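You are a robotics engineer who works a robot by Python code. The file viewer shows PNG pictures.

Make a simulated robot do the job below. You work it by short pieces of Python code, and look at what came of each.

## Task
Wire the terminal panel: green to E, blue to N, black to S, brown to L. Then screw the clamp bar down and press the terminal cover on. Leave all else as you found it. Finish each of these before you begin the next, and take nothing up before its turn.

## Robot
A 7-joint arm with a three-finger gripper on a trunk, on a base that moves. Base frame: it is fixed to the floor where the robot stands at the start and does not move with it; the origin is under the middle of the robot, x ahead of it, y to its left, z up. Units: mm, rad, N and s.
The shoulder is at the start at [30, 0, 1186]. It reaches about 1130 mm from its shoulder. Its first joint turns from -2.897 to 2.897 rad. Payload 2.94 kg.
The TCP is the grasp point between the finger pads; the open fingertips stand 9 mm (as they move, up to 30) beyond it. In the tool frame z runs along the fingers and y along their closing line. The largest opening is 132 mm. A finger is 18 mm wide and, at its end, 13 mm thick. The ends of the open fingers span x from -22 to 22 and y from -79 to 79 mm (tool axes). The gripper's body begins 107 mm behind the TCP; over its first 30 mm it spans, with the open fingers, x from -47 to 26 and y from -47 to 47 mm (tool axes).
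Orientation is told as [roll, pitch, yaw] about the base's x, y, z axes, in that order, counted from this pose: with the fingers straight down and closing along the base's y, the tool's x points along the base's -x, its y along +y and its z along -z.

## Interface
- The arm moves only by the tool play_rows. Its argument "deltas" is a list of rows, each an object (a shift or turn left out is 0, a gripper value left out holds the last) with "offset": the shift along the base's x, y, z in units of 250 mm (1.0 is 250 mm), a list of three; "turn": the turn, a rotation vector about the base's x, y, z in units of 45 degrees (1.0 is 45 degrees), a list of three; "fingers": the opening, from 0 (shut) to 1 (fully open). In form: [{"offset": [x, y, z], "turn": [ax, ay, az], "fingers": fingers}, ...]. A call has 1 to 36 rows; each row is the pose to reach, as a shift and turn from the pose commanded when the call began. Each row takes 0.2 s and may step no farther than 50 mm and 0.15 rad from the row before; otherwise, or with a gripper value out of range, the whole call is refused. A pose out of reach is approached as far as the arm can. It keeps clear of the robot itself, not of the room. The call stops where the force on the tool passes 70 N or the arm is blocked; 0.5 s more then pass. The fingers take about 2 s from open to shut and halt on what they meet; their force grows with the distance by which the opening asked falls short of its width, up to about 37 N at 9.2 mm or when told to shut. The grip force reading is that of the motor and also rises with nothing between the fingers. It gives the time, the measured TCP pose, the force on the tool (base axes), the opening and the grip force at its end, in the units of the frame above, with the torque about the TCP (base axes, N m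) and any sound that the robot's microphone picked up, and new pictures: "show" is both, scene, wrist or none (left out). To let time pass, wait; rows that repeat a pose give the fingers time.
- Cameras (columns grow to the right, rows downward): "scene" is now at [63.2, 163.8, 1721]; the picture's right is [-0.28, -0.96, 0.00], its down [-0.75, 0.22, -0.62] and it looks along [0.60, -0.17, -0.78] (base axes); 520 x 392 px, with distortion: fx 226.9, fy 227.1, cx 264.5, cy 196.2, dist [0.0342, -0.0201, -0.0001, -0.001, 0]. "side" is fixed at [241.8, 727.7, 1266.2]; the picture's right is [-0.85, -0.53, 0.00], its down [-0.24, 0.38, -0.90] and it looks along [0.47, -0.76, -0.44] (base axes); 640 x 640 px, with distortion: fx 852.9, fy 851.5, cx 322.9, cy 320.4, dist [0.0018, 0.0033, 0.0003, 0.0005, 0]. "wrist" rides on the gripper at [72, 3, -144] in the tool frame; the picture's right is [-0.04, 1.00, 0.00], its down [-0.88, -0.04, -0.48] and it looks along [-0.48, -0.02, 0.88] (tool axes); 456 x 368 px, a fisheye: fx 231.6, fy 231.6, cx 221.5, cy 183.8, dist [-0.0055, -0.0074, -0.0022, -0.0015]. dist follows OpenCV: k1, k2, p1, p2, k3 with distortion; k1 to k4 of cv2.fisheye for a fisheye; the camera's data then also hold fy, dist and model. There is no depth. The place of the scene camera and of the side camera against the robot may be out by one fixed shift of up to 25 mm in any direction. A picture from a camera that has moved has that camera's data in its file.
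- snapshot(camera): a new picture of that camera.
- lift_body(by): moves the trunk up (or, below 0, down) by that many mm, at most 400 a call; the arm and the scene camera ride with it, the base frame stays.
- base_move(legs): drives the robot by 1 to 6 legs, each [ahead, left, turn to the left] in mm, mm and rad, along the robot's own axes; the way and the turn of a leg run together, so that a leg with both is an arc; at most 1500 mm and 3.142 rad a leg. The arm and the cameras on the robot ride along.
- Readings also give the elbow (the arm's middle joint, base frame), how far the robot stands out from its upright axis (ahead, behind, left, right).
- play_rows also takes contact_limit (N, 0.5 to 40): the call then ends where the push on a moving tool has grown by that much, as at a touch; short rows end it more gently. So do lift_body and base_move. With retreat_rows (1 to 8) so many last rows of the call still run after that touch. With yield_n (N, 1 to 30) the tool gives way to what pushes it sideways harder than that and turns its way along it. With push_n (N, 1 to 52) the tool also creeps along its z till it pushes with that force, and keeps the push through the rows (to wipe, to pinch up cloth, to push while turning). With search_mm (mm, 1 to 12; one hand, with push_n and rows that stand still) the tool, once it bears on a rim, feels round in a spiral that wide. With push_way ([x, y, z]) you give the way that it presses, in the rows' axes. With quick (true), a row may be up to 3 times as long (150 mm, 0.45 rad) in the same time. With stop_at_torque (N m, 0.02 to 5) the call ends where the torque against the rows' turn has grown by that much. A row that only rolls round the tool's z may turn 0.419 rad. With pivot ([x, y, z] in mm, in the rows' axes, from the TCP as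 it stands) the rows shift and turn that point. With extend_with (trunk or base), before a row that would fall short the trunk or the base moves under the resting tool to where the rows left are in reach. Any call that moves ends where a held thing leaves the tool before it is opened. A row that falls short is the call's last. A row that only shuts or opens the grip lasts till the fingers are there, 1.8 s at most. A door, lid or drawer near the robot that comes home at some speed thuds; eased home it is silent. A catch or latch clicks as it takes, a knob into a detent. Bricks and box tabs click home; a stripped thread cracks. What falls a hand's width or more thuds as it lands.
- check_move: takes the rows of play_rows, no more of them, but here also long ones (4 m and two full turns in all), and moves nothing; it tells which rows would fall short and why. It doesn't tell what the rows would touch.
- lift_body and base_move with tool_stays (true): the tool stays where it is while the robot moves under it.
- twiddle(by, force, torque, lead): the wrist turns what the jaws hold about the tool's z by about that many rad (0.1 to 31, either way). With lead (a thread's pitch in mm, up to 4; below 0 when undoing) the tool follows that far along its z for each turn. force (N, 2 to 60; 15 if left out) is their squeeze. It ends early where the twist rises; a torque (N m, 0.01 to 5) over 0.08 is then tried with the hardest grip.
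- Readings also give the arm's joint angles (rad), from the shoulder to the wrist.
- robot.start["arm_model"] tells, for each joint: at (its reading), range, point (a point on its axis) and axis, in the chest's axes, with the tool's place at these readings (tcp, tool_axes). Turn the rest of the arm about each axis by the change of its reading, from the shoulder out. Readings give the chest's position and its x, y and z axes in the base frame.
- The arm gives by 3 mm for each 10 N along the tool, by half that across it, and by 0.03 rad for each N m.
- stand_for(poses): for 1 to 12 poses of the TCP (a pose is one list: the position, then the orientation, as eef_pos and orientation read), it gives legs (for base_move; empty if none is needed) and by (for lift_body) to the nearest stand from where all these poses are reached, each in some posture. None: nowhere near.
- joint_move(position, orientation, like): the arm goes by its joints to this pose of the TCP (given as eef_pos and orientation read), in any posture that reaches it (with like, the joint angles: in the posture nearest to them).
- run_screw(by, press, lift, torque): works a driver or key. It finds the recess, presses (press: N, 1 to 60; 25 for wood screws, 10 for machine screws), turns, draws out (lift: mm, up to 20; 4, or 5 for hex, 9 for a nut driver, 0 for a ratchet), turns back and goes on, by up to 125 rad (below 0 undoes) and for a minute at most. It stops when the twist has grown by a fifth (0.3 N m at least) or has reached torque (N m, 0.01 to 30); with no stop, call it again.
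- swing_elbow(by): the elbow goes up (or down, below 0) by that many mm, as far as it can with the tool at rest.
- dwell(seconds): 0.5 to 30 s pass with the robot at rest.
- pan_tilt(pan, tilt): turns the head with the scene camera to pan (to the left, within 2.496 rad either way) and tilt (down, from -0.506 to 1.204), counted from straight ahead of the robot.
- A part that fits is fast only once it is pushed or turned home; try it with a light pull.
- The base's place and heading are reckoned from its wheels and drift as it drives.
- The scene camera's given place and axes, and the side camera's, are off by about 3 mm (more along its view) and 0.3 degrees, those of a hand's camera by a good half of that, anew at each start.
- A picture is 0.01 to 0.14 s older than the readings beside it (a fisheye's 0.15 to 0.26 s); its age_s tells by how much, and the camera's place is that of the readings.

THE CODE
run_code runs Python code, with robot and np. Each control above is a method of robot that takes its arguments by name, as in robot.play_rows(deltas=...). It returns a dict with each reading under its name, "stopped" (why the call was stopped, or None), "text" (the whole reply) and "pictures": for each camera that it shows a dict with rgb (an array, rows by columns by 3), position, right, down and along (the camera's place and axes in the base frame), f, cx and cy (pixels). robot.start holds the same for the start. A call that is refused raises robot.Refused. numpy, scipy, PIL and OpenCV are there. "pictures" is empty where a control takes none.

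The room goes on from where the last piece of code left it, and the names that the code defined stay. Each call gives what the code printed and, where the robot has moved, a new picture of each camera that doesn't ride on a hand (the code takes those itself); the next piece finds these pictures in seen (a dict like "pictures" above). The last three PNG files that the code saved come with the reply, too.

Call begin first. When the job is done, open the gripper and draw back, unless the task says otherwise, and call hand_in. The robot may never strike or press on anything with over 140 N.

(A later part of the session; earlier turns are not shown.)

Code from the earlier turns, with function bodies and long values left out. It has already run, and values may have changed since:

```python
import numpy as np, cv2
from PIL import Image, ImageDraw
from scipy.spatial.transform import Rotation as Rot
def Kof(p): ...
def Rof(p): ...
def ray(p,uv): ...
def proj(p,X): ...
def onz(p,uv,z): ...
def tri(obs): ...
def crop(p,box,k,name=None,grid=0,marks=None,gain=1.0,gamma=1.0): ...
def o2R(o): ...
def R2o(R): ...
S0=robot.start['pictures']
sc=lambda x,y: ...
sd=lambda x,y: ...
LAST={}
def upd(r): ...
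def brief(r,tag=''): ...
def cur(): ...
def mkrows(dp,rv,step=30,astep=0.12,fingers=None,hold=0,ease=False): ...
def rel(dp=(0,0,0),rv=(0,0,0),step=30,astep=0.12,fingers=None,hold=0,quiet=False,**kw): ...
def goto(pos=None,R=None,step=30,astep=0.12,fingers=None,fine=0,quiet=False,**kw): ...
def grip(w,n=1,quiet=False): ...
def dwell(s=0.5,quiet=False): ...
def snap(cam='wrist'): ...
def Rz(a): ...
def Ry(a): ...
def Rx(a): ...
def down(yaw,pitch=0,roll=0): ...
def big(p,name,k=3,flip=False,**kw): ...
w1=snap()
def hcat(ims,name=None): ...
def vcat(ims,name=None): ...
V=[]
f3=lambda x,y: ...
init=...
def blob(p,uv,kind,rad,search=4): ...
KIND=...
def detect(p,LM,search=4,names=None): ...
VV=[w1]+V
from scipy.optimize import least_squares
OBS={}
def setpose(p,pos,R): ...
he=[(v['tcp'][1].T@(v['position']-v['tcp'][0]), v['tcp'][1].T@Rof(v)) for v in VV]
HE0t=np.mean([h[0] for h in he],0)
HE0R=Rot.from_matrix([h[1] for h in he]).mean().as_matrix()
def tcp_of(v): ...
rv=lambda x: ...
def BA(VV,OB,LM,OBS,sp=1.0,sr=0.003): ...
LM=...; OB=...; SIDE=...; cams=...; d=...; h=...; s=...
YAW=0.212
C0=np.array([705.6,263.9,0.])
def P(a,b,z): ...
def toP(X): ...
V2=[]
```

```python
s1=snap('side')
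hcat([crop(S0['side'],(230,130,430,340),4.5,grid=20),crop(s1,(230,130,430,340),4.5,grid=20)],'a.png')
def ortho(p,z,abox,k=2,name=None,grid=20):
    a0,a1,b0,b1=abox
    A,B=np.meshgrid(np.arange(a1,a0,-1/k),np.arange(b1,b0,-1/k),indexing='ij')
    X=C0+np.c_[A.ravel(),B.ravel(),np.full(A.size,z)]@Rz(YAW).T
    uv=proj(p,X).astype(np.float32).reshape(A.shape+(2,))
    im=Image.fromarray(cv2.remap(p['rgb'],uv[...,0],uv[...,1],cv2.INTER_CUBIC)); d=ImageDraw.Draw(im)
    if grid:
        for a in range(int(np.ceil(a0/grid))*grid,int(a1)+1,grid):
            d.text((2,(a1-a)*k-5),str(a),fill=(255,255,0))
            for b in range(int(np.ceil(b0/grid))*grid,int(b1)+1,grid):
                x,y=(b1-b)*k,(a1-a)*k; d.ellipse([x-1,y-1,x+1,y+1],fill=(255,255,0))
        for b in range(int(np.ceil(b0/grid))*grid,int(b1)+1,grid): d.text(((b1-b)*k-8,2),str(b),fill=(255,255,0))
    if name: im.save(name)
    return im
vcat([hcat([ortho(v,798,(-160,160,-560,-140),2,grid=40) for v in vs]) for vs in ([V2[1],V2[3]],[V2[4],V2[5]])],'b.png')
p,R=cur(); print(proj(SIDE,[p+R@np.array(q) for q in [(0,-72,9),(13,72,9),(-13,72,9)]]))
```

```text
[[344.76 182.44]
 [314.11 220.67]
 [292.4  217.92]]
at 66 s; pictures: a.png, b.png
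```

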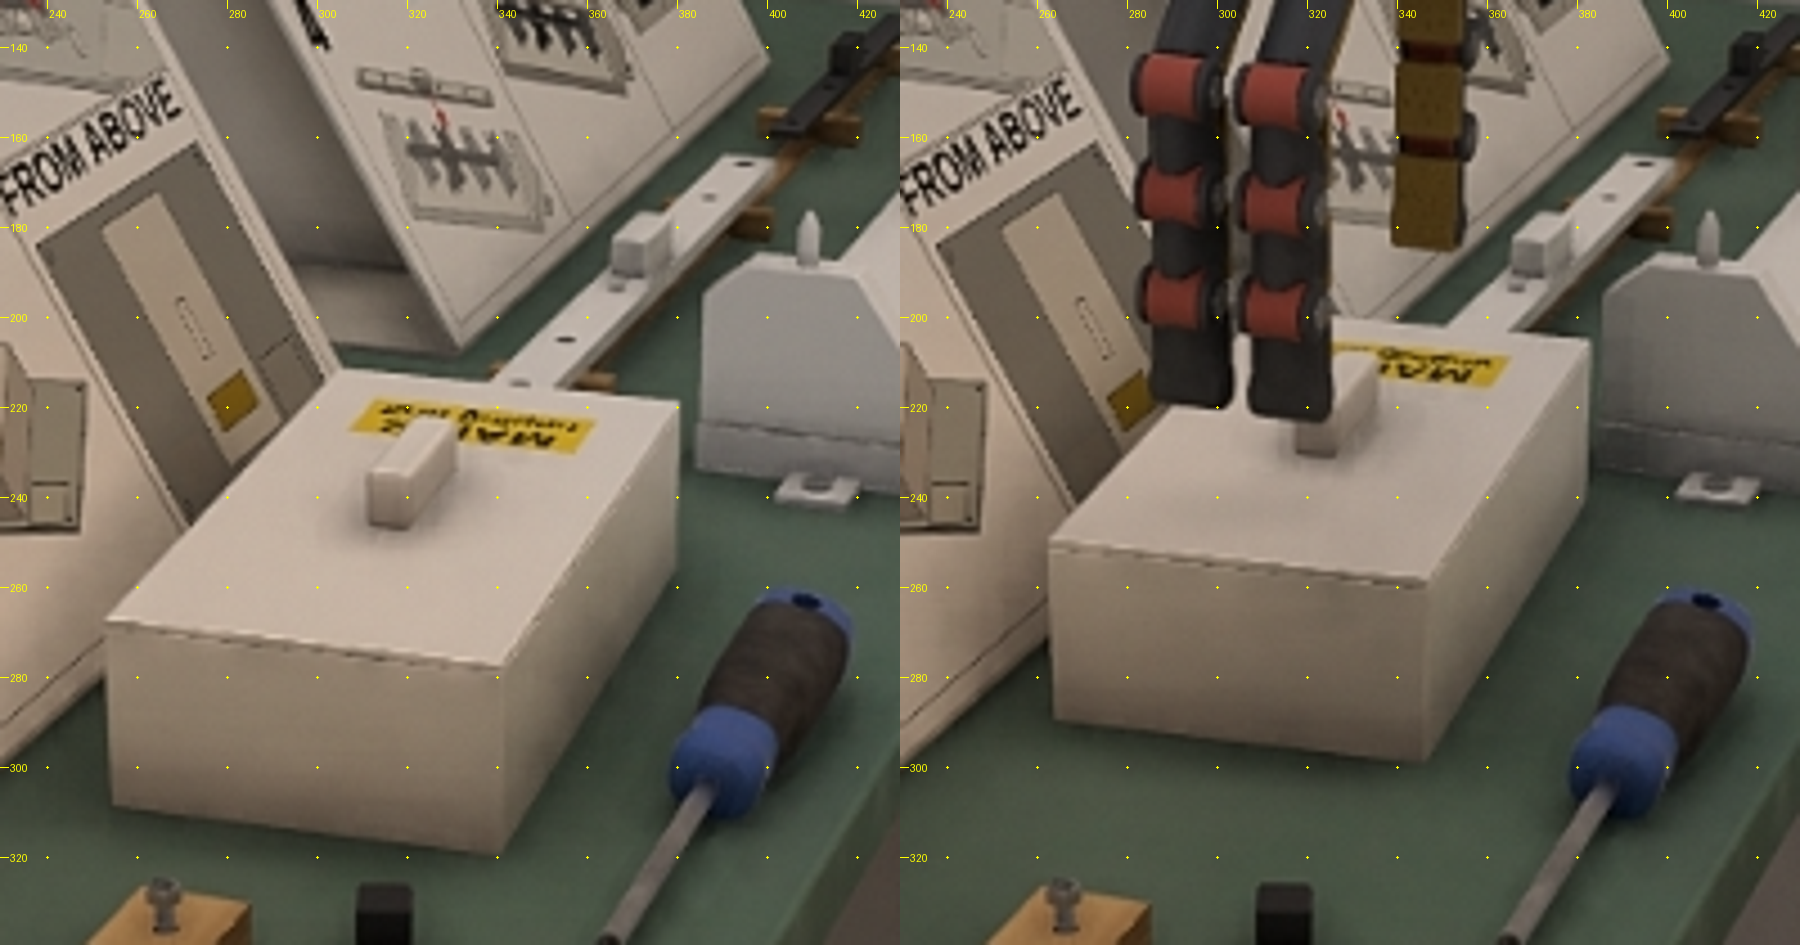

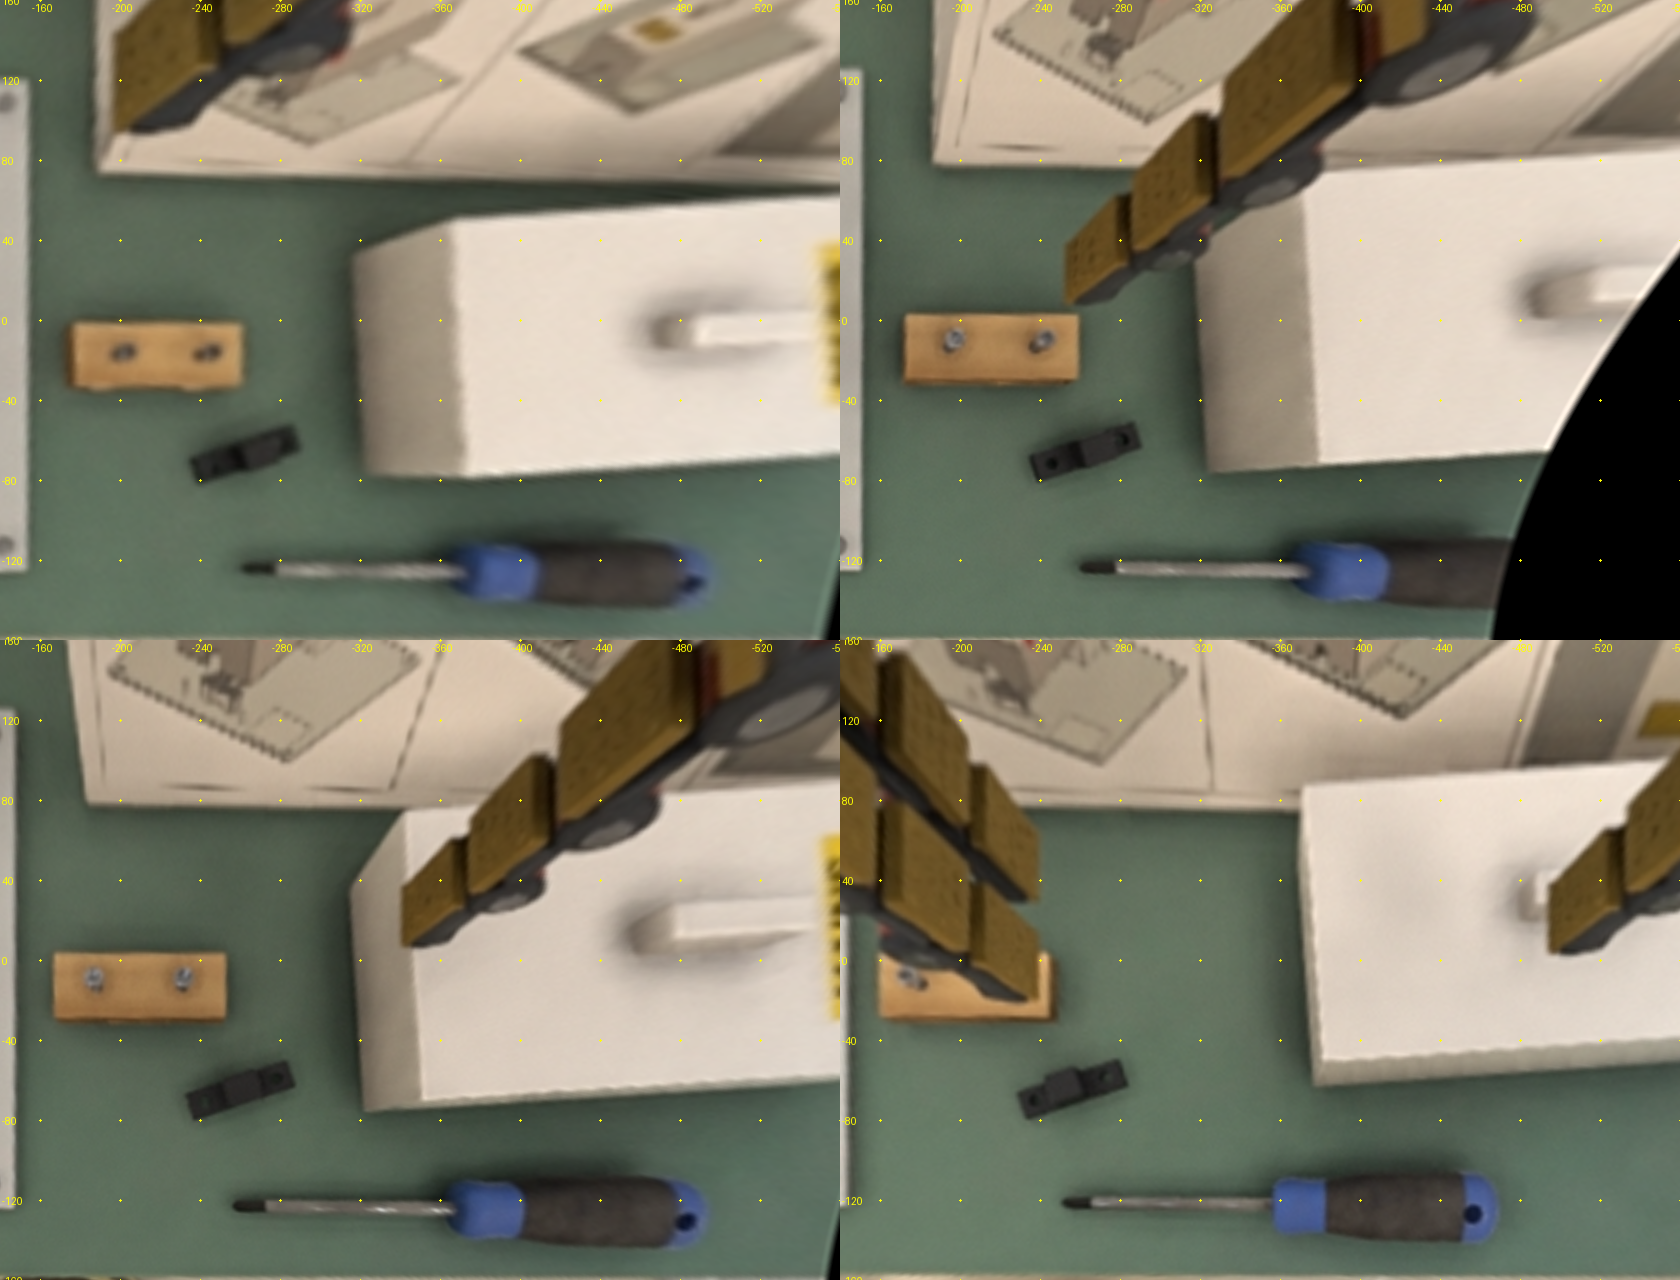

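```python
VV=[w1]+V+V2
def camnom(v):
    p,R=tcp_of(v); return setpose(v,p+R@(HE0t+h[:3]),R@rv(h[3:]*1e-3)@HE0R)
OB=OB[:8]+[detect(camnom(v),LM,3) for v in V2]
for it in range(3):
    LM,h,s,d,cams,SIDE=BA(VV,OB,LM,OBS)
    OB=[]
    for c in cams:
        o=detect(c,LM,2); o={k:q for k,q in o.items() if np.linalg.norm(q-proj(c,LM[k]))<(1.5 if it==0 else 0.7)}; OB.append(o)
print('h',h,'s',s);print(d)
for c,o in zip(cams+[SIDE],OB+[OBS]):
    e=np.array([proj(c,LM[k])-o[k] for k in o if k in LM]); print(len(o),np.sqrt((e**2).mean()).round(2),end='; ')
print()
for k in LM: print(k,toP(LM[k]), proj(SIDE,LM[k])-OBS.get(k,np.nan))
g=lambda x,y:(230+x/4.5-.5,130+y/4.5-.5)
B=onz(SIDE,g(499,855),800); print('cover corner',toP(B))
for z in (840,845,850,855): print(z,proj(SIDE,[B[0],B[1],z]),g(502,665))
```

```text
h [-3.19  0.79  2.36  0.   -0.91 -2.57] s [-7.53 -9.48 -9.47  6.72  1.65  2.76]
[[ 0.37  0.77 -0.38  2.24  0.94 -1.02]
 [ 0.33  0.61 -0.35 -0.37  0.46  0.31]
 [-0.14  0.63 -0.46  0.55 -0.41  0.16]
 [-0.91  0.06 -0.31 -0.69  0.38 -0.64]
 [ 0.07  0.05  0.26  0.54 -1.67 -0.32]
 [ 0.24 -0.71 -0.46 -1.49 -0.32 -0.89]
 [ 0.94 -0.51  0.81 -2.24  0.36  0.04]
 [-0.52 -0.91  0.34 -0.52  0.56  0.16]
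 [-0.14 -0.36  0.48  1.15 -0.24  1.54]
 [-0.1   0.15  0.55 -0.29 -0.17 -0.35]
 [ 0.3   0.82 -0.94  0.97  0.08 -0.2 ]
 [-0.01 -0.13 -0.69  0.09  0.76 -0.7 ]
 [-0.21 -0.18  0.93 -0.51 -0.7   1.43]
 [-0.19 -0.24  0.27  0.8   0.5   1.56]]
16 0.12; 16 0.09; 12 0.07; 16 0.08; 13 0.09; 16 0.13; 11 0.09; 16 0.11; 11 0.1; 15 0.13; 17 0.11; 9 0.14; 9 0.13; 9 0.09; 16 0.45; 
sNL [-108.35  138.27  807.81] [0.04 0.02]
sNR [-107.84 -137.43  805.87] [-0.69  2.33]
sFR [ 107.66 -137.48  806.81] [0.37 0.08]
bE [ 73.37  30.7  838.11] [-0.04  0.03]
bN [ 73.54  10.68 837.99] [-0.16  0.01]
bS [ 73.31  -9.35 838.07] [-0.15 -0.05]
bL [ 73.54 -29.35 837.96] [-0.21 -0.14]
hE [ 49.03  30.56 822.5 ] [0.11 0.06]
hN [ 49.18  10.54 822.4 ] [-0.01  0.03]
hS [ 49.2   -9.57 822.26] [ 0.13 -0.03]
hL [ 49.2  -29.45 822.29] [0.02 0.02]
pL [-83.44  18.71 820.44] [0.11 0.01]
pR [-83.42 -17.27 820.35] [-0.05  0.02]
cg [-71.51 -86.94 806.44] [-0.03 -0.28]
cb [-83.27 -86.98 806.39] [ 0.21 -0.24]
cr [-106.82  -86.95  806.41] [ 0.14 -0.09]
sFL [106.74 138.06 807.94] [nan nan]
cover corner [ -72.94 -317.11  800.  ]
840 [340.63 289.03] (341.05555555555554, 277.27777777777777)
845 [340.66 285.15] (341.05555555555554, 277.27777777777777)
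850 [340.69 281.24] (341.05555555555554, 277.27777777777777)
855 [340.72 277.32] (341.05555555555554, 277.27777777777777)
at 66 s; pictures: none, as the robot has not moved
```

```python
OBS.pop('sNR')
LM,h,s,d,cams,SIDE=BA(VV,OB,LM,OBS)
print(h,s)
C0=P(-0.2,0.6,0)
for k in LM: print(k,toP(LM[k]))
HEt=HE0t+h[:3]; HER=rv(h[3:]*1e-3)@HE0R; print(HEt)
def side():
    p=snap('side'); return setpose(p,SIDE['position'],Rof(SIDE))
def localize(v,verbose=True,search=3):
    p,R=tcp_of(v); c=setpose(v,p+R@HEt,R@HER)
    o=detect(c,LM,search)
    def mk(x):
        R2=rv(x[3:]*1e-3)@R; return setpose(v,p+x[:3]+R2@HEt,R2@HER),p+x[:3],R2
    for it in range(3):
        ks=list(o)
        def res(x):
            e=((np.atleast_2d(proj(mk(x)[0],[LM[k] for k in ks]))-np.array([o[k] for k in ks]))/np.array([[0.3 if k[0]=='s' else 0.15] for k in ks])).ravel() if ks else []
            return np.r_[e,x[:3]/0.7,x[3:]/1.3]
        x=least_squares(res,np.zeros(6),loss='cauchy',f_scale=2.5).x
        c,pp,RR=mk(x)
        if it<2:
            o=detect(c,LM,1.5); o={k:q for k,q in o.items() if np.linalg.norm(q-proj(c,LM[k]))<(1.2 if it==0 else 0.5)}
    c['T']=(pp,RR); c['obs']=o
    if verbose: print('loc n',len(o),'tcp(panel)',toP(pp),'ori',(R2o(RR)-[0,0,YAW]).round(4)*1e3,'corr',x,'vs read',toP(pp)-toP(v['tcp'][0]))
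    return c
def look(verbose=True): return localize(snap(),verbose)
ortho(cams[2],810.4,(-100,70,-110,100),7,'a.png',grid=10)
ortho(cams[3],810.4,(-100,0,-30,100),10,'b.png',grid=10)
```

```text
[-3.15  0.77  2.36 -0.03 -1.14 -2.78] [-7.25 -7.73 -9.65  4.25  2.8   2.29]
sNL [-108.17  137.75  807.59]
sNR [-107.59 -138.02  805.76]
sFR [ 107.85 -138.03  806.93]
bE [ 73.69  30.13 837.96]
bN [ 73.84  10.09 837.89]
bS [ 73.6   -9.95 837.98]
bL [ 73.79 -29.94 837.94]
hE [ 49.3   29.99 822.39]
hN [ 49.45   9.95 822.3 ]
hS [ 49.46 -10.18 822.2 ]
hL [ 49.44 -30.05 822.28]
pL [-83.23  18.09 820.43]
pR [-83.21 -17.89 820.39]
cg [-71.29 -87.54 806.53]
cb [-83.05 -87.58 806.49]
cr [-106.59  -87.57  806.52]
sFL [107.02 137.56 807.87]
[  69.89    4.44 -141.07]
at 66 s; pictures: a.png, b.png
```

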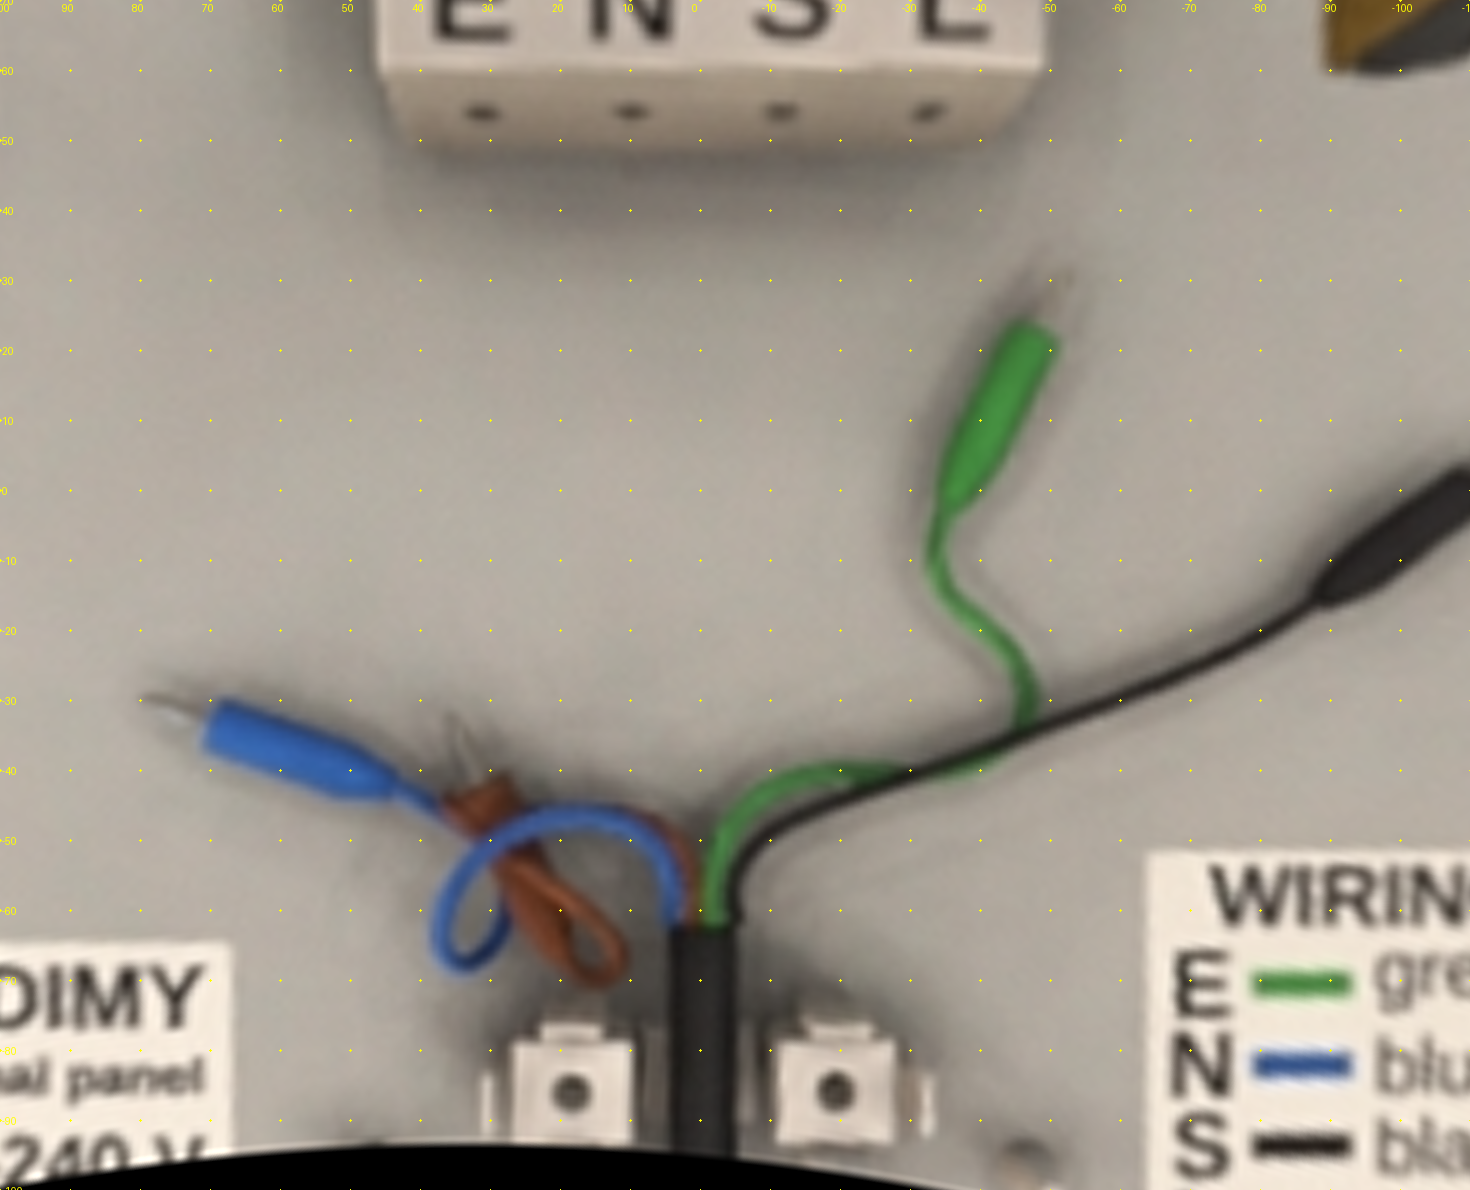

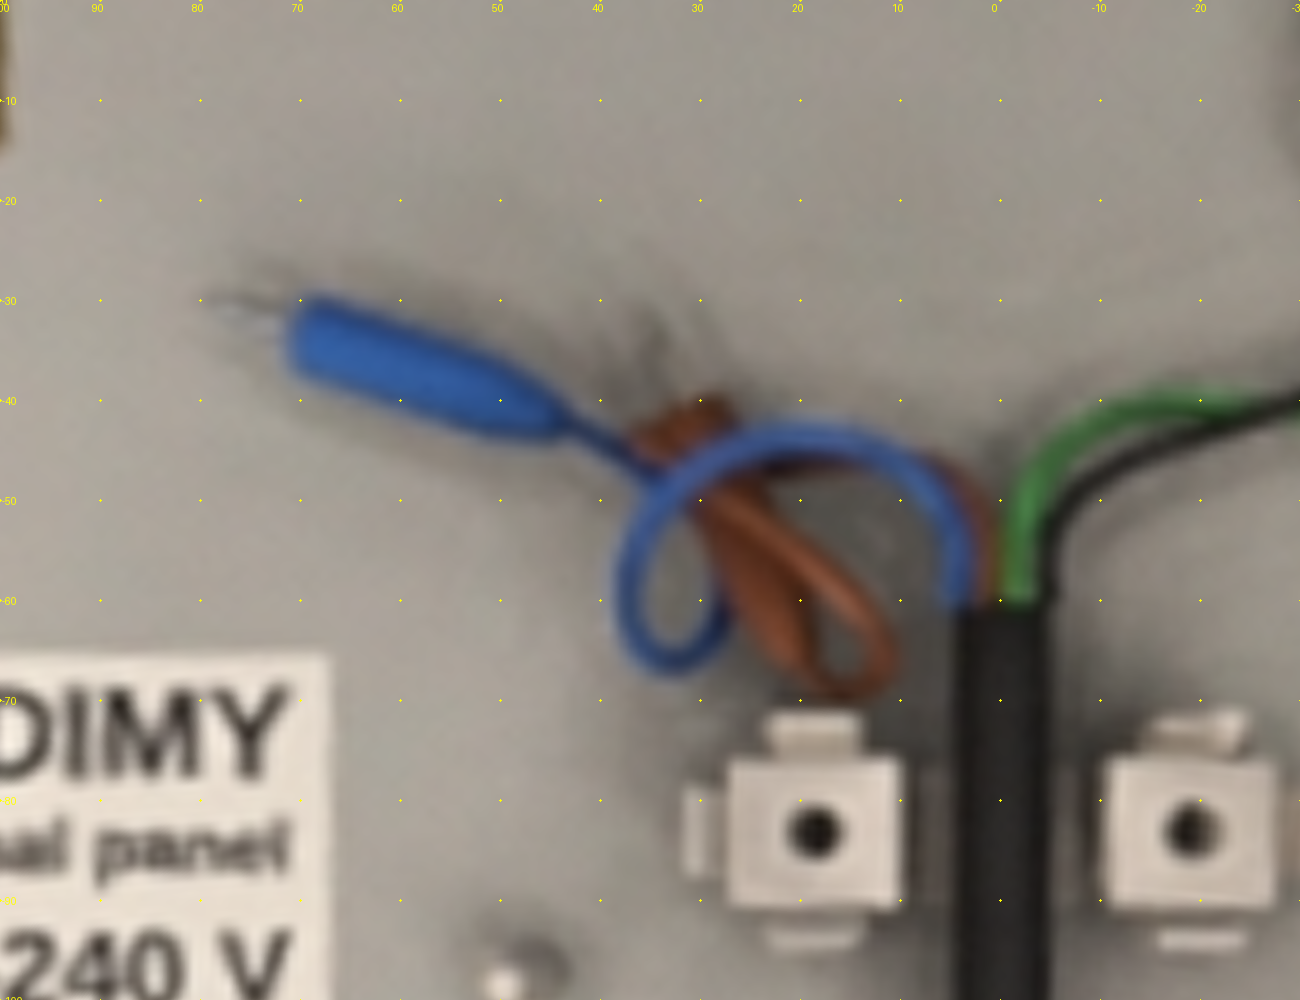

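```python
goto(cur()[0]+[0,0,40],quiet=True)
goto(P(10,80,980),down(YAW),quiet=True)
grip(20,1,True)
goto(P(10,80,870),down(-0.85),quiet=True)
ims=[]
for w in (20,14,8):
    grip(w,1,True); dwell(0.5,True)
    c=look(); sv=side(); p,R=c['T']
    u=proj(sv,p+R@[0,0,10])
    pts=[p+R@np.array([x,y,z]) for x in (22,) for y in (w/2,w/2+13) for z in (0,10,20,30)]+[p+R@np.array([x,y,z]) for x in (9,) for y in (-w/2,-w/2-13) for z in (0,10,20,30)]
    ims.append(crop(sv,(u[0]-45,u[1]-60,u[0]+45,u[1]+50),7,marks=proj(sv,pts),gamma=0.7))
hcat(ims,'a.png'); big(c,'b.png',3)
```

```text
loc n 13 tcp(panel) [  9.7   81.53 868.21] ori [    0.8    -2.1 -1058.4] corr [-0.02 -0.9   0.78  0.24 -0.14 -0.06] vs read [-0.12 -0.6   0.31]
loc n 12 tcp(panel) [  9.32  81.93 867.5 ] ori [   -1.5    -3.1 -1059. ] corr [-0.43 -0.92  0.23  0.9   0.22 -0.02] vs read [-1.08 -0.99  0.5 ]
loc n 11 tcp(panel) [  9.8   81.8  868.29] ori [    2.9    -4.2 -1058.2] corr [ 0.09  1.04 -0.98  1.34  0.42  1.5 ] vs read [ 0.48  0.59 -0.61]
at 91 s; pictures: scene, side, a.png, b.png
```

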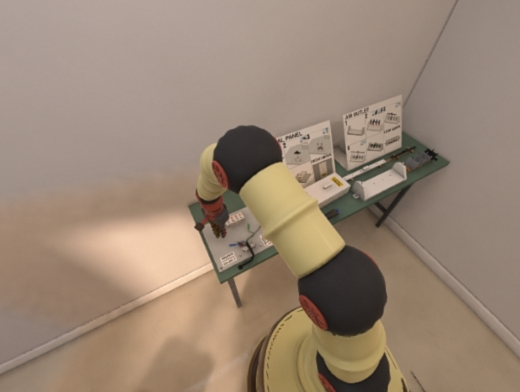

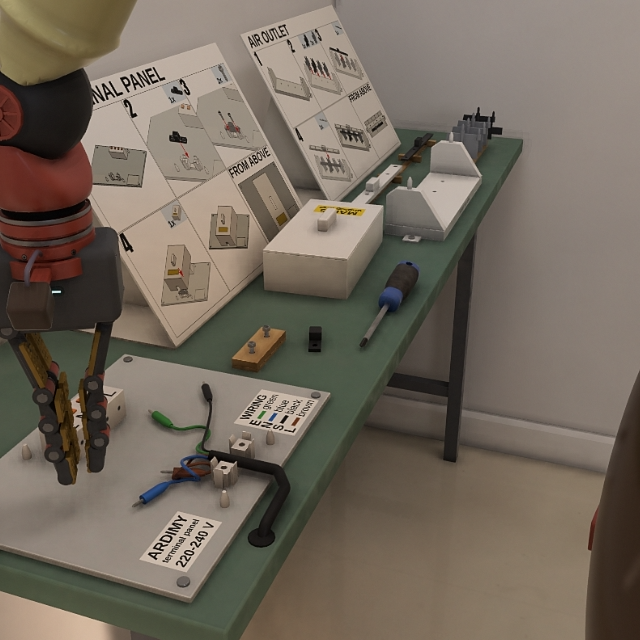

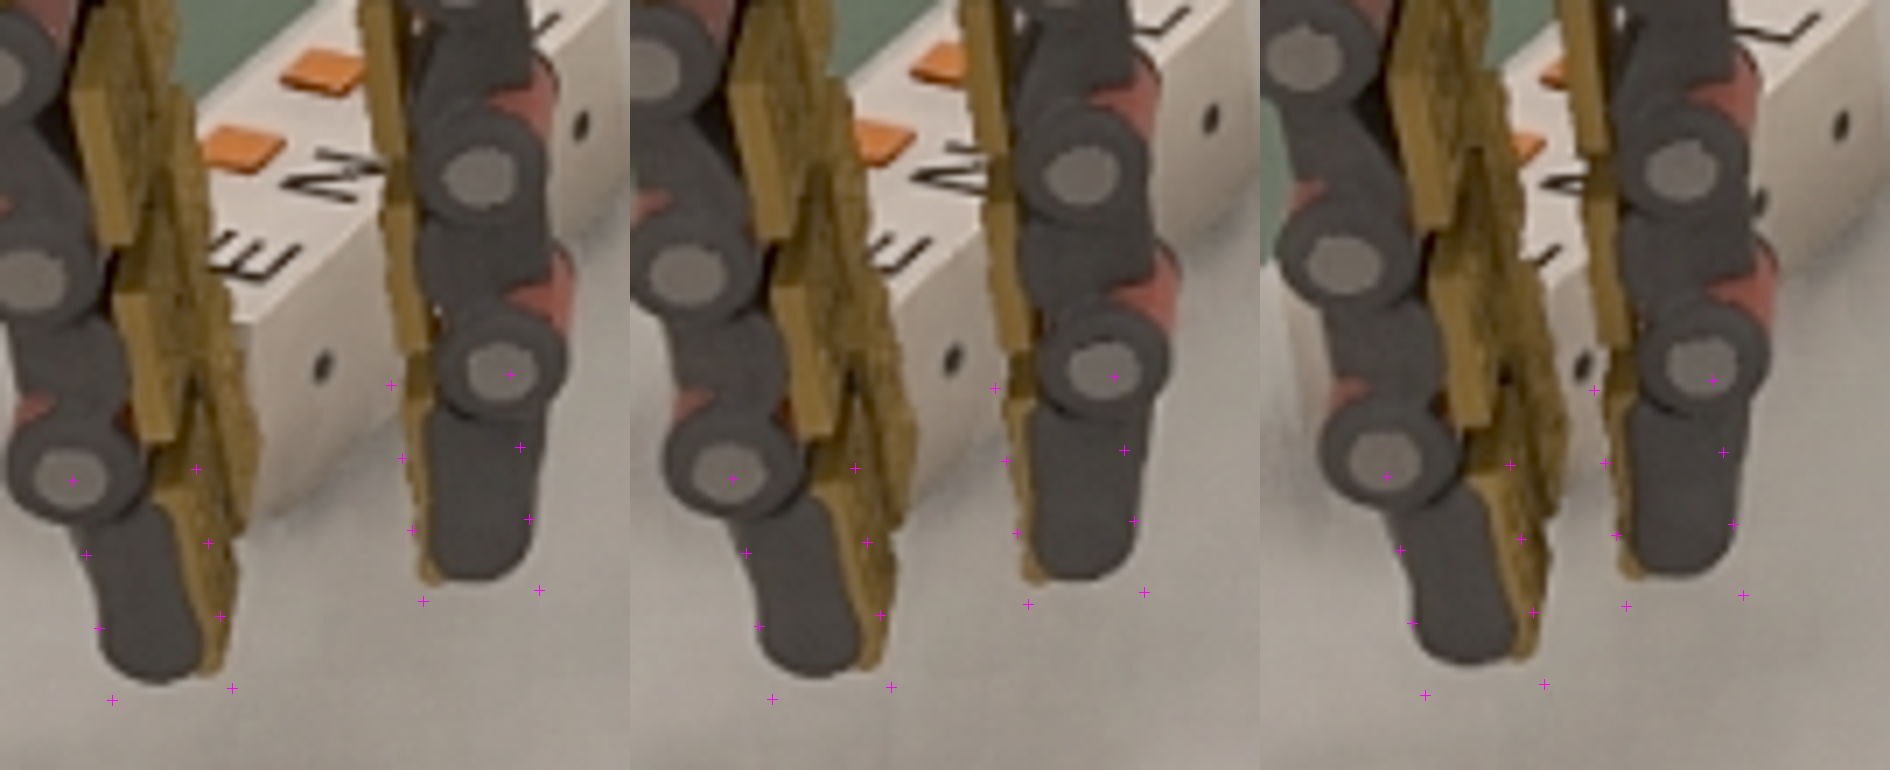

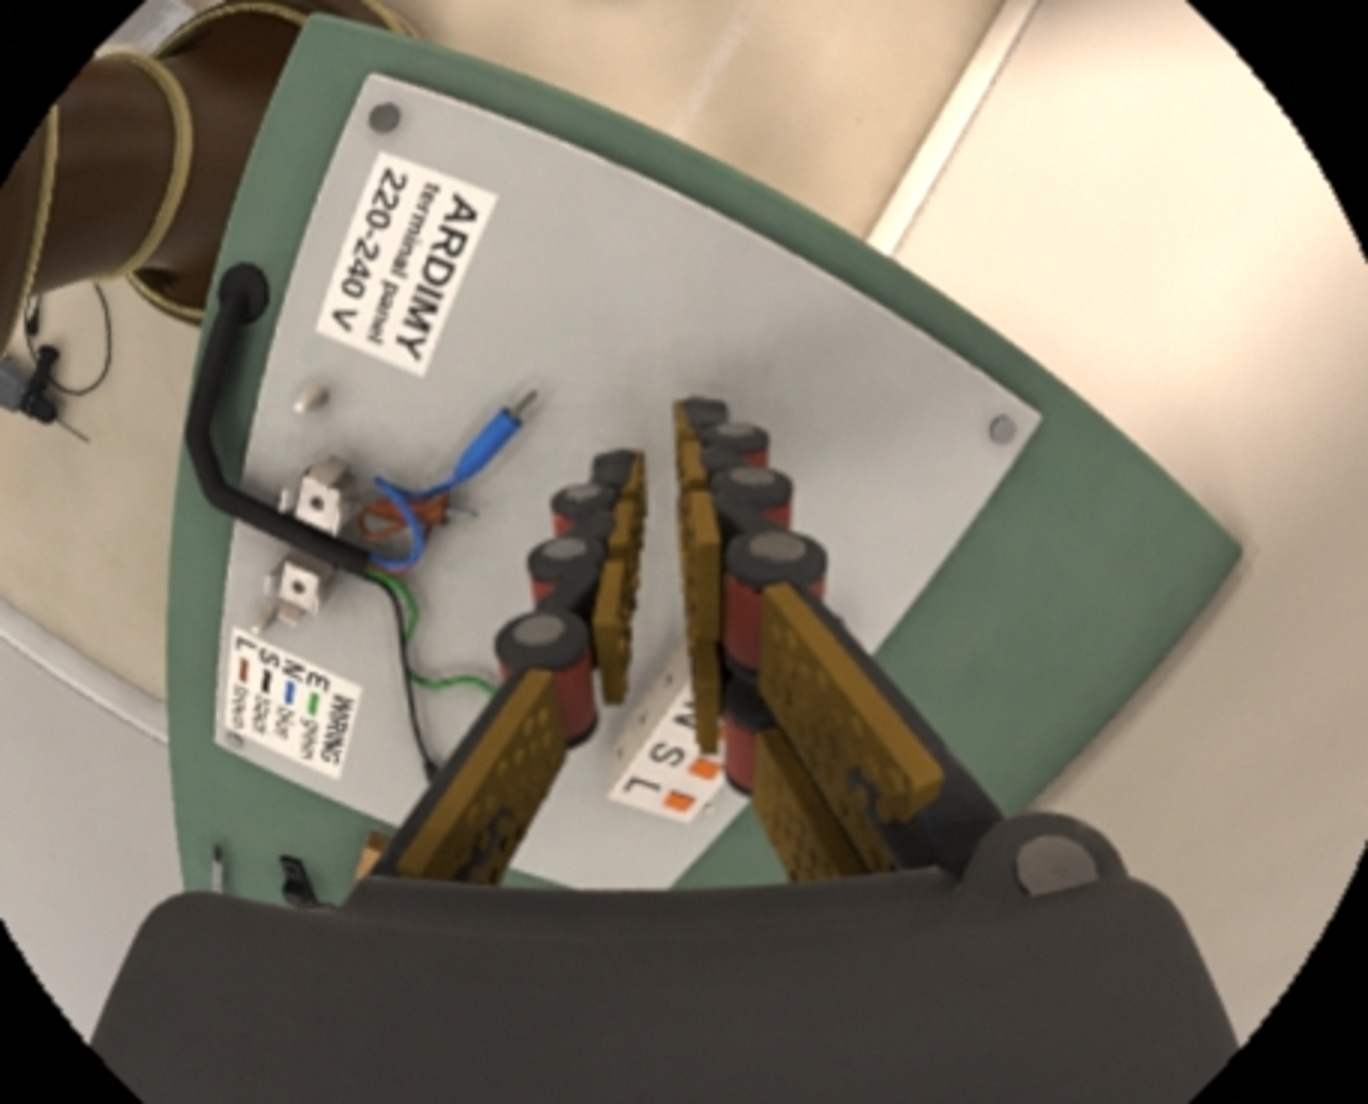

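```python
grip(16,1,True)
rel([0,0,-28],quiet=True); dwell(.5); c=look()
r=rel([0,0,-10],step=0.5,contact_limit=2.5); dwell(.6); c=look()
r=rel([0,0,1]); dwell(.6); c=look()
r=rel([0,0,1]); dwell(.6); c=look()
```

```text
t 95.7 pos [699.7, 346.8, 841.6] ori [0.003, -0.007, -0.849] F [0.7, -0.1, -0.4] T [0.04, -0.01, -0.03] w 15.5 gf 0.0 stop None ['mean force: [0.11, 0.19, -0.11]']
loc n 14 tcp(panel) [ 11.22  82.03 841.14] ori [    1.8    -4.5 -1057.9] corr [ 0.18 -0.02  0.17  0.69  0.54  1.19] vs read [-0.65  0.35 -0.46]
 t 101.9 pos [697.1, 347.9, 834.8] ori [0.003, -0.007, -0.849] F [-0.4, -0.4, -0.4] T [0.02, 0.01, -0.01] w 15.5 gf 0.1 stop stopped in row 16: the force on the tool changed by as much as was asked; the commanded pose now lies on the row's line, as far along as the tool got ["joints allow a turn about the tool's z of: [1.745, -4.189]", "stopped in row 16: the force on the tool changed by as much as was asked; the commanded pose now lies on the row's line, as far along as the tool got"]
 t 102.6 pos [695.8, 347.2, 835.8] ori [0.003, -0.007, -0.849] F [0.0, -0.7, -0.2] T [0.0, 0.0, 0.03] w 15.5 gf 0.0 stop None ['mean force: [0.07, 0.26, -0.02]']
loc n 13 tcp(panel) [  8.67  82.51 834.81] ori [    2.2    -4.3 -1058.1] corr [ 0.   -0.29 -0.68  1.23  0.84  0.77] vs read [ 0.52 -0.39 -0.99]
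 t 105.9 pos [695.8, 347.2, 835.8] ori [0.003, -0.007, -0.849] F [0.1, 0.7, -0.4] T [0.0, -0.03, 0.04] w 15.5 gf 0.0 stop None ["joints allow a turn about the tool's z of: [1.745, -4.189]"]
 t 106.6 pos [695.8, 347.2, 835.8] ori [0.003, -0.007, -0.849] F [-0.5, 0.1, 0.2] T [0.01, 0.02, 0.02] w 15.5 gf 0.1 stop None ['mean force: [0.29, -0.12, -0.12]']
loc n 13 tcp(panel) [  8.66  82.55 834.84] ori [    2.2    -4.4 -1058. ] corr [-0.02 -0.25 -0.55  1.14  0.81  0.93] vs read [ 0.52 -0.35 -0.96]
 t 109.8 pos [695.9, 347.8, 836.9] ori [0.001, -0.008, -0.849] F [-0.3, 0.2, -0.3] T [0.01, -0.02, 0.02] w 15.5 gf 0.1 stop None ["joints allow a turn about the tool's z of: [1.745, -4.189]"]
 t 110.5 pos [695.9, 347.8, 836.7] ori [0.003, -0.005, -0.848] F [-0.1, 0.0, 0.5] T [0.02, 0.01, -0.03] w 15.5 gf 0.0 stop None ['mean force: [-0.05, 0.08, -0.32]']
loc n 13 tcp(panel) [  8.39  82.8  837.  ] ori [    2.     -4.8 -1057.7] corr [-0.03 -0.45  0.24  0.97 -0.3   0.6 ] vs read [ 0.02 -0.67  0.3 ]
at 111 s; pictures: scene, side
```

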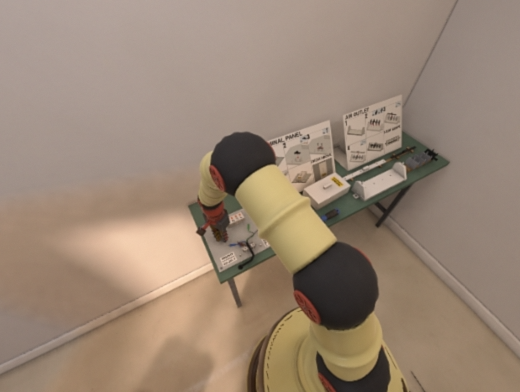

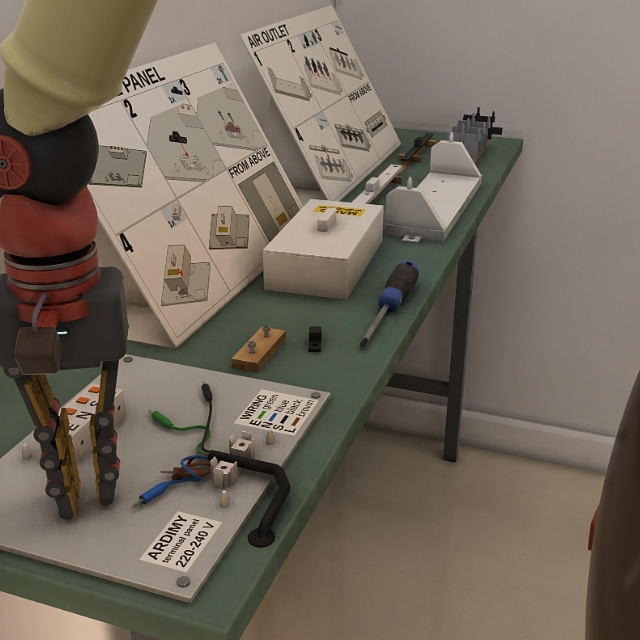

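```python
rel([0,0,45],quiet=True)
goto(P(15,30,875),down(YAW),quiet=True); dwell(.5,True)
def vis(): 
    c=look(False); return np.r_[toP(c['T'][0]),(R2o(c['T'][1])-[0,0,YAW])*1e3]
def relP(d,**kw): return rel(Rz(YAW)@np.array(d,float),**kw)
v0=vis(); cmd=np.zeros(3); print(v0)
for dd in [(1,0,0)]*4+[(-1,0,0)]*4+[(0,1,0)]*3+[(0,-1,0)]*4+[(0,0,-1)]*4+[(0,0,1)]*4:
    t0=LAST['time_s']; relP(dd,quiet=True); dwell(.5,True); cmd+=dd; v=vis()
    print(cmd,(v-v0),(v-v0)[:3]-cmd,LAST['joint angles'],LAST['trunk travel left (down, up)'],round(LAST['time_s']-t0,1))
```

```text
[ 15.83  30.34 876.82  -2.05   3.19   1.27]
[1. 0. 0.] [ 1.38  0.06 -0.18 -0.19  0.4  -0.56] [ 0.38  0.06 -0.18] [-0.276, 0.429, 0.602, 1.518, -0.002, 0.588, 0.061] [-250.0, 290.0] 4.2
[2. 0. 0.] [ 2.12 -0.26 -0.88  0.6   1.17 -1.05] [ 0.12 -0.26 -0.88] [-0.276, 0.431, 0.602, 1.517, -0.002, 0.588, 0.059] [-250.0, 290.0] 4.1
[3. 0. 0.] [ 3.03 -0.47 -0.62  0.22  0.13 -0.42] [ 0.03 -0.47 -0.62] [-0.276, 0.433, 0.602, 1.515, -0.002, 0.59, 0.059] [-250.0, 290.0] 4.1
[4. 0. 0.] [ 4.54  0.12 -0.31  0.2   0.36 -0.78] [ 0.54  0.12 -0.31] [-0.276, 0.436, 0.6, 1.511, -0.002, 0.593, 0.059] [-250.0, 290.0] 4.1
[3. 0. 0.] [ 3.54 -0.36  0.4   0.49 -0.24 -0.5 ] [ 0.54 -0.36  0.4 ] [-0.274, 0.431, 0.6, 1.515, -0.002, 0.592, 0.058] [-250.0, 290.0] 4.1
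[2. 0. 0.] [ 2.25 -0.08  0.55 -0.06  0.69 -0.9 ] [ 0.25 -0.08  0.55] [-0.276, 0.429, 0.602, 1.517, -0.002, 0.59, 0.059] [-250.0, 290.0] 3.8
[1. 0. 0.] [ 1.59  0.47  0.54  0.04 -0.48 -0.64] [0.59 0.47 0.54] [-0.278, 0.428, 0.602, 1.518, -0.002, 0.59, 0.061] [-250.0, 290.0] 4.3
[0. 0. 0.] [ 0.05  0.33 -0.17  1.28  0.19 -0.41] [ 0.05  0.33 -0.17] [-0.278, 0.426, 0.604, 1.522, -0.002, 0.586, 0.061] [-250.0, 290.0] 4.0
[0. 1. 0.] [ 0.4   1.53 -0.17 -0.74  0.18 -0.84] [ 0.4   0.53 -0.17] [-0.279, 0.428, 0.604, 1.522, -0.002, 0.586, 0.063] [-250.0, 290.0] 4.1
[0. 2. 0.] [ 0.36  1.55 -0.13 -0.83  0.17 -0.88] [ 0.36 -0.45 -0.13] [-0.279, 0.428, 0.604, 1.522, -0.002, 0.586, 0.063] [-250.0, 290.0] 3.8
[0. 3. 0.] [ 0.7   2.53  0.28  1.36  0.31 -0.69] [ 0.7  -0.47  0.28] [-0.281, 0.428, 0.604, 1.52, -0.002, 0.588, 0.065] [-250.0, 290.0] 4.0
[0. 2. 0.] [ 0.17  0.83 -0.41  1.2   0.55 -0.44] [ 0.17 -1.17 -0.41] [-0.278, 0.428, 0.604, 1.522, -0.002, 0.586, 0.061] [-250.0, 290.0] 4.1
[0. 1. 0.] [ 0.16  0.84 -0.43  1.16  0.64 -0.36] [ 0.16 -0.16 -0.43] [-0.278, 0.428, 0.604, 1.522, -0.002, 0.586, 0.061] [-250.0, 290.0] 4.1
[0. 0. 0.] [ 0.39 -0.19  0.92  1.3   0.12 -0.72] [ 0.39 -0.19  0.92] [-0.276, 0.426, 0.604, 1.522, -0.002, 0.588, 0.059] [-250.0, 290.0] 3.9
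[ 0. -1.  0.] [ 0.67 -1.31  0.02  0.65  0.74 -0.96] [ 0.67 -0.31  0.02] [-0.274, 0.428, 0.604, 1.522, -0.002, 0.586, 0.058] [-250.0, 290.0] 4.1
[ 0. -1. -1.] [ 0.69 -1.33  0.    0.62  0.83 -0.98] [ 0.69 -0.33  1.  ] [-0.274, 0.428, 0.604, 1.522, -0.002, 0.586, 0.058] [-250.0, 290.0] 3.8
[ 0. -1. -2.] [ 0.33 -0.97 -2.1  -0.76 -0.18 -1.03] [ 0.33  0.03 -0.1 ] [-0.274, 0.429, 0.606, 1.52, -0.002, 0.583, 0.059] [-250.0, 290.0] 4.0
[ 0. -1. -3.] [-0.29 -1.6  -2.79  0.1  -0.27 -0.6 ] [-0.29 -0.6   0.21] [-0.274, 0.429, 0.607, 1.522, -0.002, 0.581, 0.058] [-250.0, 290.0] 4.2
[ 0. -1. -4.] [-0.36 -1.33 -3.72 -0.33  1.16 -0.95] [-0.36 -0.33  0.28] [-0.274, 0.431, 0.607, 1.522, -0.002, 0.579, 0.058] [-250.0, 290.0] 4.3
[ 0. -1. -3.] [ 0.22 -1.37 -3.04  1.24  0.95 -0.7 ] [ 0.22 -0.37 -0.04] [-0.274, 0.431, 0.606, 1.52, -0.002, 0.581, 0.058] [-250.0, 290.0] 4.1
[ 0. -1. -2.] [ 0.23 -1.06 -2.    0.14  1.8  -1.16] [ 0.23 -0.06 -0.  ] [-0.274, 0.429, 0.606, 1.522, -0.002, 0.583, 0.059] [-250.0, 290.0] 4.1
[ 0. -1. -1.] [-0.64 -1.63 -0.62  0.11 -0.78 -0.6 ] [-0.64 -0.63  0.38] [-0.274, 0.426, 0.606, 1.524, -0.002, 0.585, 0.058] [-250.0, 290.0] 4.1
[ 0. -1.  0.] [-0.06 -1.55 -0.11 -0.06 -0.48 -0.64] [-0.06 -0.55 -0.11] [-0.274, 0.426, 0.604, 1.522, -0.002, 0.586, 0.058] [-250.0, 290.0] 4.2
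at 211 s; pictures: scene, side
```

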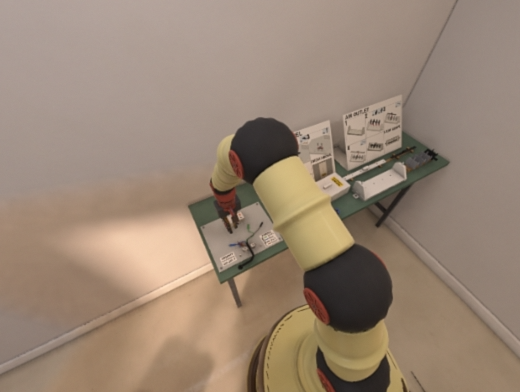

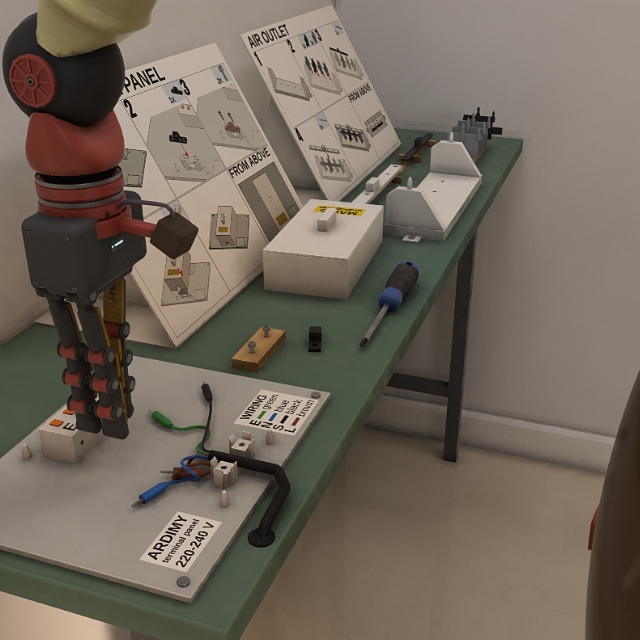

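```python
def servo(pP,R,tol=0.6,n=3,verbose=True,step=10):
    """bring TCP to panel coords pP by visual localisation"""
    for i in range(n+1):
        c=look(False); p,Rc=c['T']; e=P(*pP)-p; er=Rot.from_matrix(R@Rc.T).as_rotvec()
        if (np.abs(e@Rz(YAW)).max()<tol and np.linalg.norm(er)<0.005) or i==n: break
        rel(e,er,step=step,quiet=True); dwell(.5,True)
    if verbose: print('servo n',len(c['obs']),'at',toP(p),'err',toP(p)-np.array(pP),'rot err',(er*1e3).round(1),'iters',i)
    return c
def sleeve_fit(c,col,guess,z=810.4,rad=22,show=None):
    # fit the sleeve axis in an ortho view
    k=5; a0,b0=guess; box=(a0-rad,a0+rad,b0-rad,b0+rad)
    im=np.array(ortho(c,z,box,k,grid=0)).astype(float)
    s={'g':im[...,1]-im[...,0],'b':im[...,2]-im[...,0],'k':150-im.mean(2),'r':im[...,0]-im[...,1]}[col]
    lo=np.median(s); hi=np.percentile(s,96); m=(s>(lo+hi)/2).astype(np.uint8)
    mo=cv2.morphologyEx(m,cv2.MORPH_OPEN,cv2.getStructuringElement(cv2.MORPH_ELLIPSE,(int(5.5*k)|1,)*2))
    n,lab=cv2.connectedComponents(mo); j=1+np.argmax([(lab==i).sum() for i in range(1,n)])
    yy,xx=np.nonzero(lab==j); Q=np.c_[box[1]-yy/k,box[3]-xx/k]; mu=Q.mean(0)
    u=np.linalg.svd(Q-mu,full_matrices=False)[2][0]
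    t=(Q-mu)@u; wd=(Q-mu)@[-u[1],u[0]]
    return mu,u,t.min(),t.max(),wd.min(),wd.max()
grip(30,1,True)
Rg=down(YAW-0.46)
goto(P(3,-38.2,868),Rg,quiet=True); dwell(.5,True)
c=servo((3,-38.2,868),Rg)
print(sleeve_fit(c,'g',(10,-42)), sleeve_fit(cams[2],'g',(10,-42)))
hcat([ortho(c,810.4,(-45,45,-80,0),10,grid=10),ortho(SIDE,810.4,(-45,45,-80,0),10,grid=10)],'a.png'); big(c,'b.png',3)
```

```text
servo n 11 at [  2.33 -38.22 868.12] err [-0.67 -0.02  0.12] rot err [ 0.3  5.7 -4.6] iters 3
(array([ 10.81, -41.89]), array([-0.9 ,  0.44]), np.float64(-14.170620542463435), np.float64(15.079039469077166), np.float64(-4.118829644088238), np.float64(3.9433121652824483)) (array([ 10.92, -42.07]), array([-0.89,  0.45]), np.float64(-13.548679628683606), np.float64(14.365116460813745), np.float64(-3.8983530410186833), np.float64(3.9415268005051805))
at 229 s; pictures: scene, side, a.png, b.png
```

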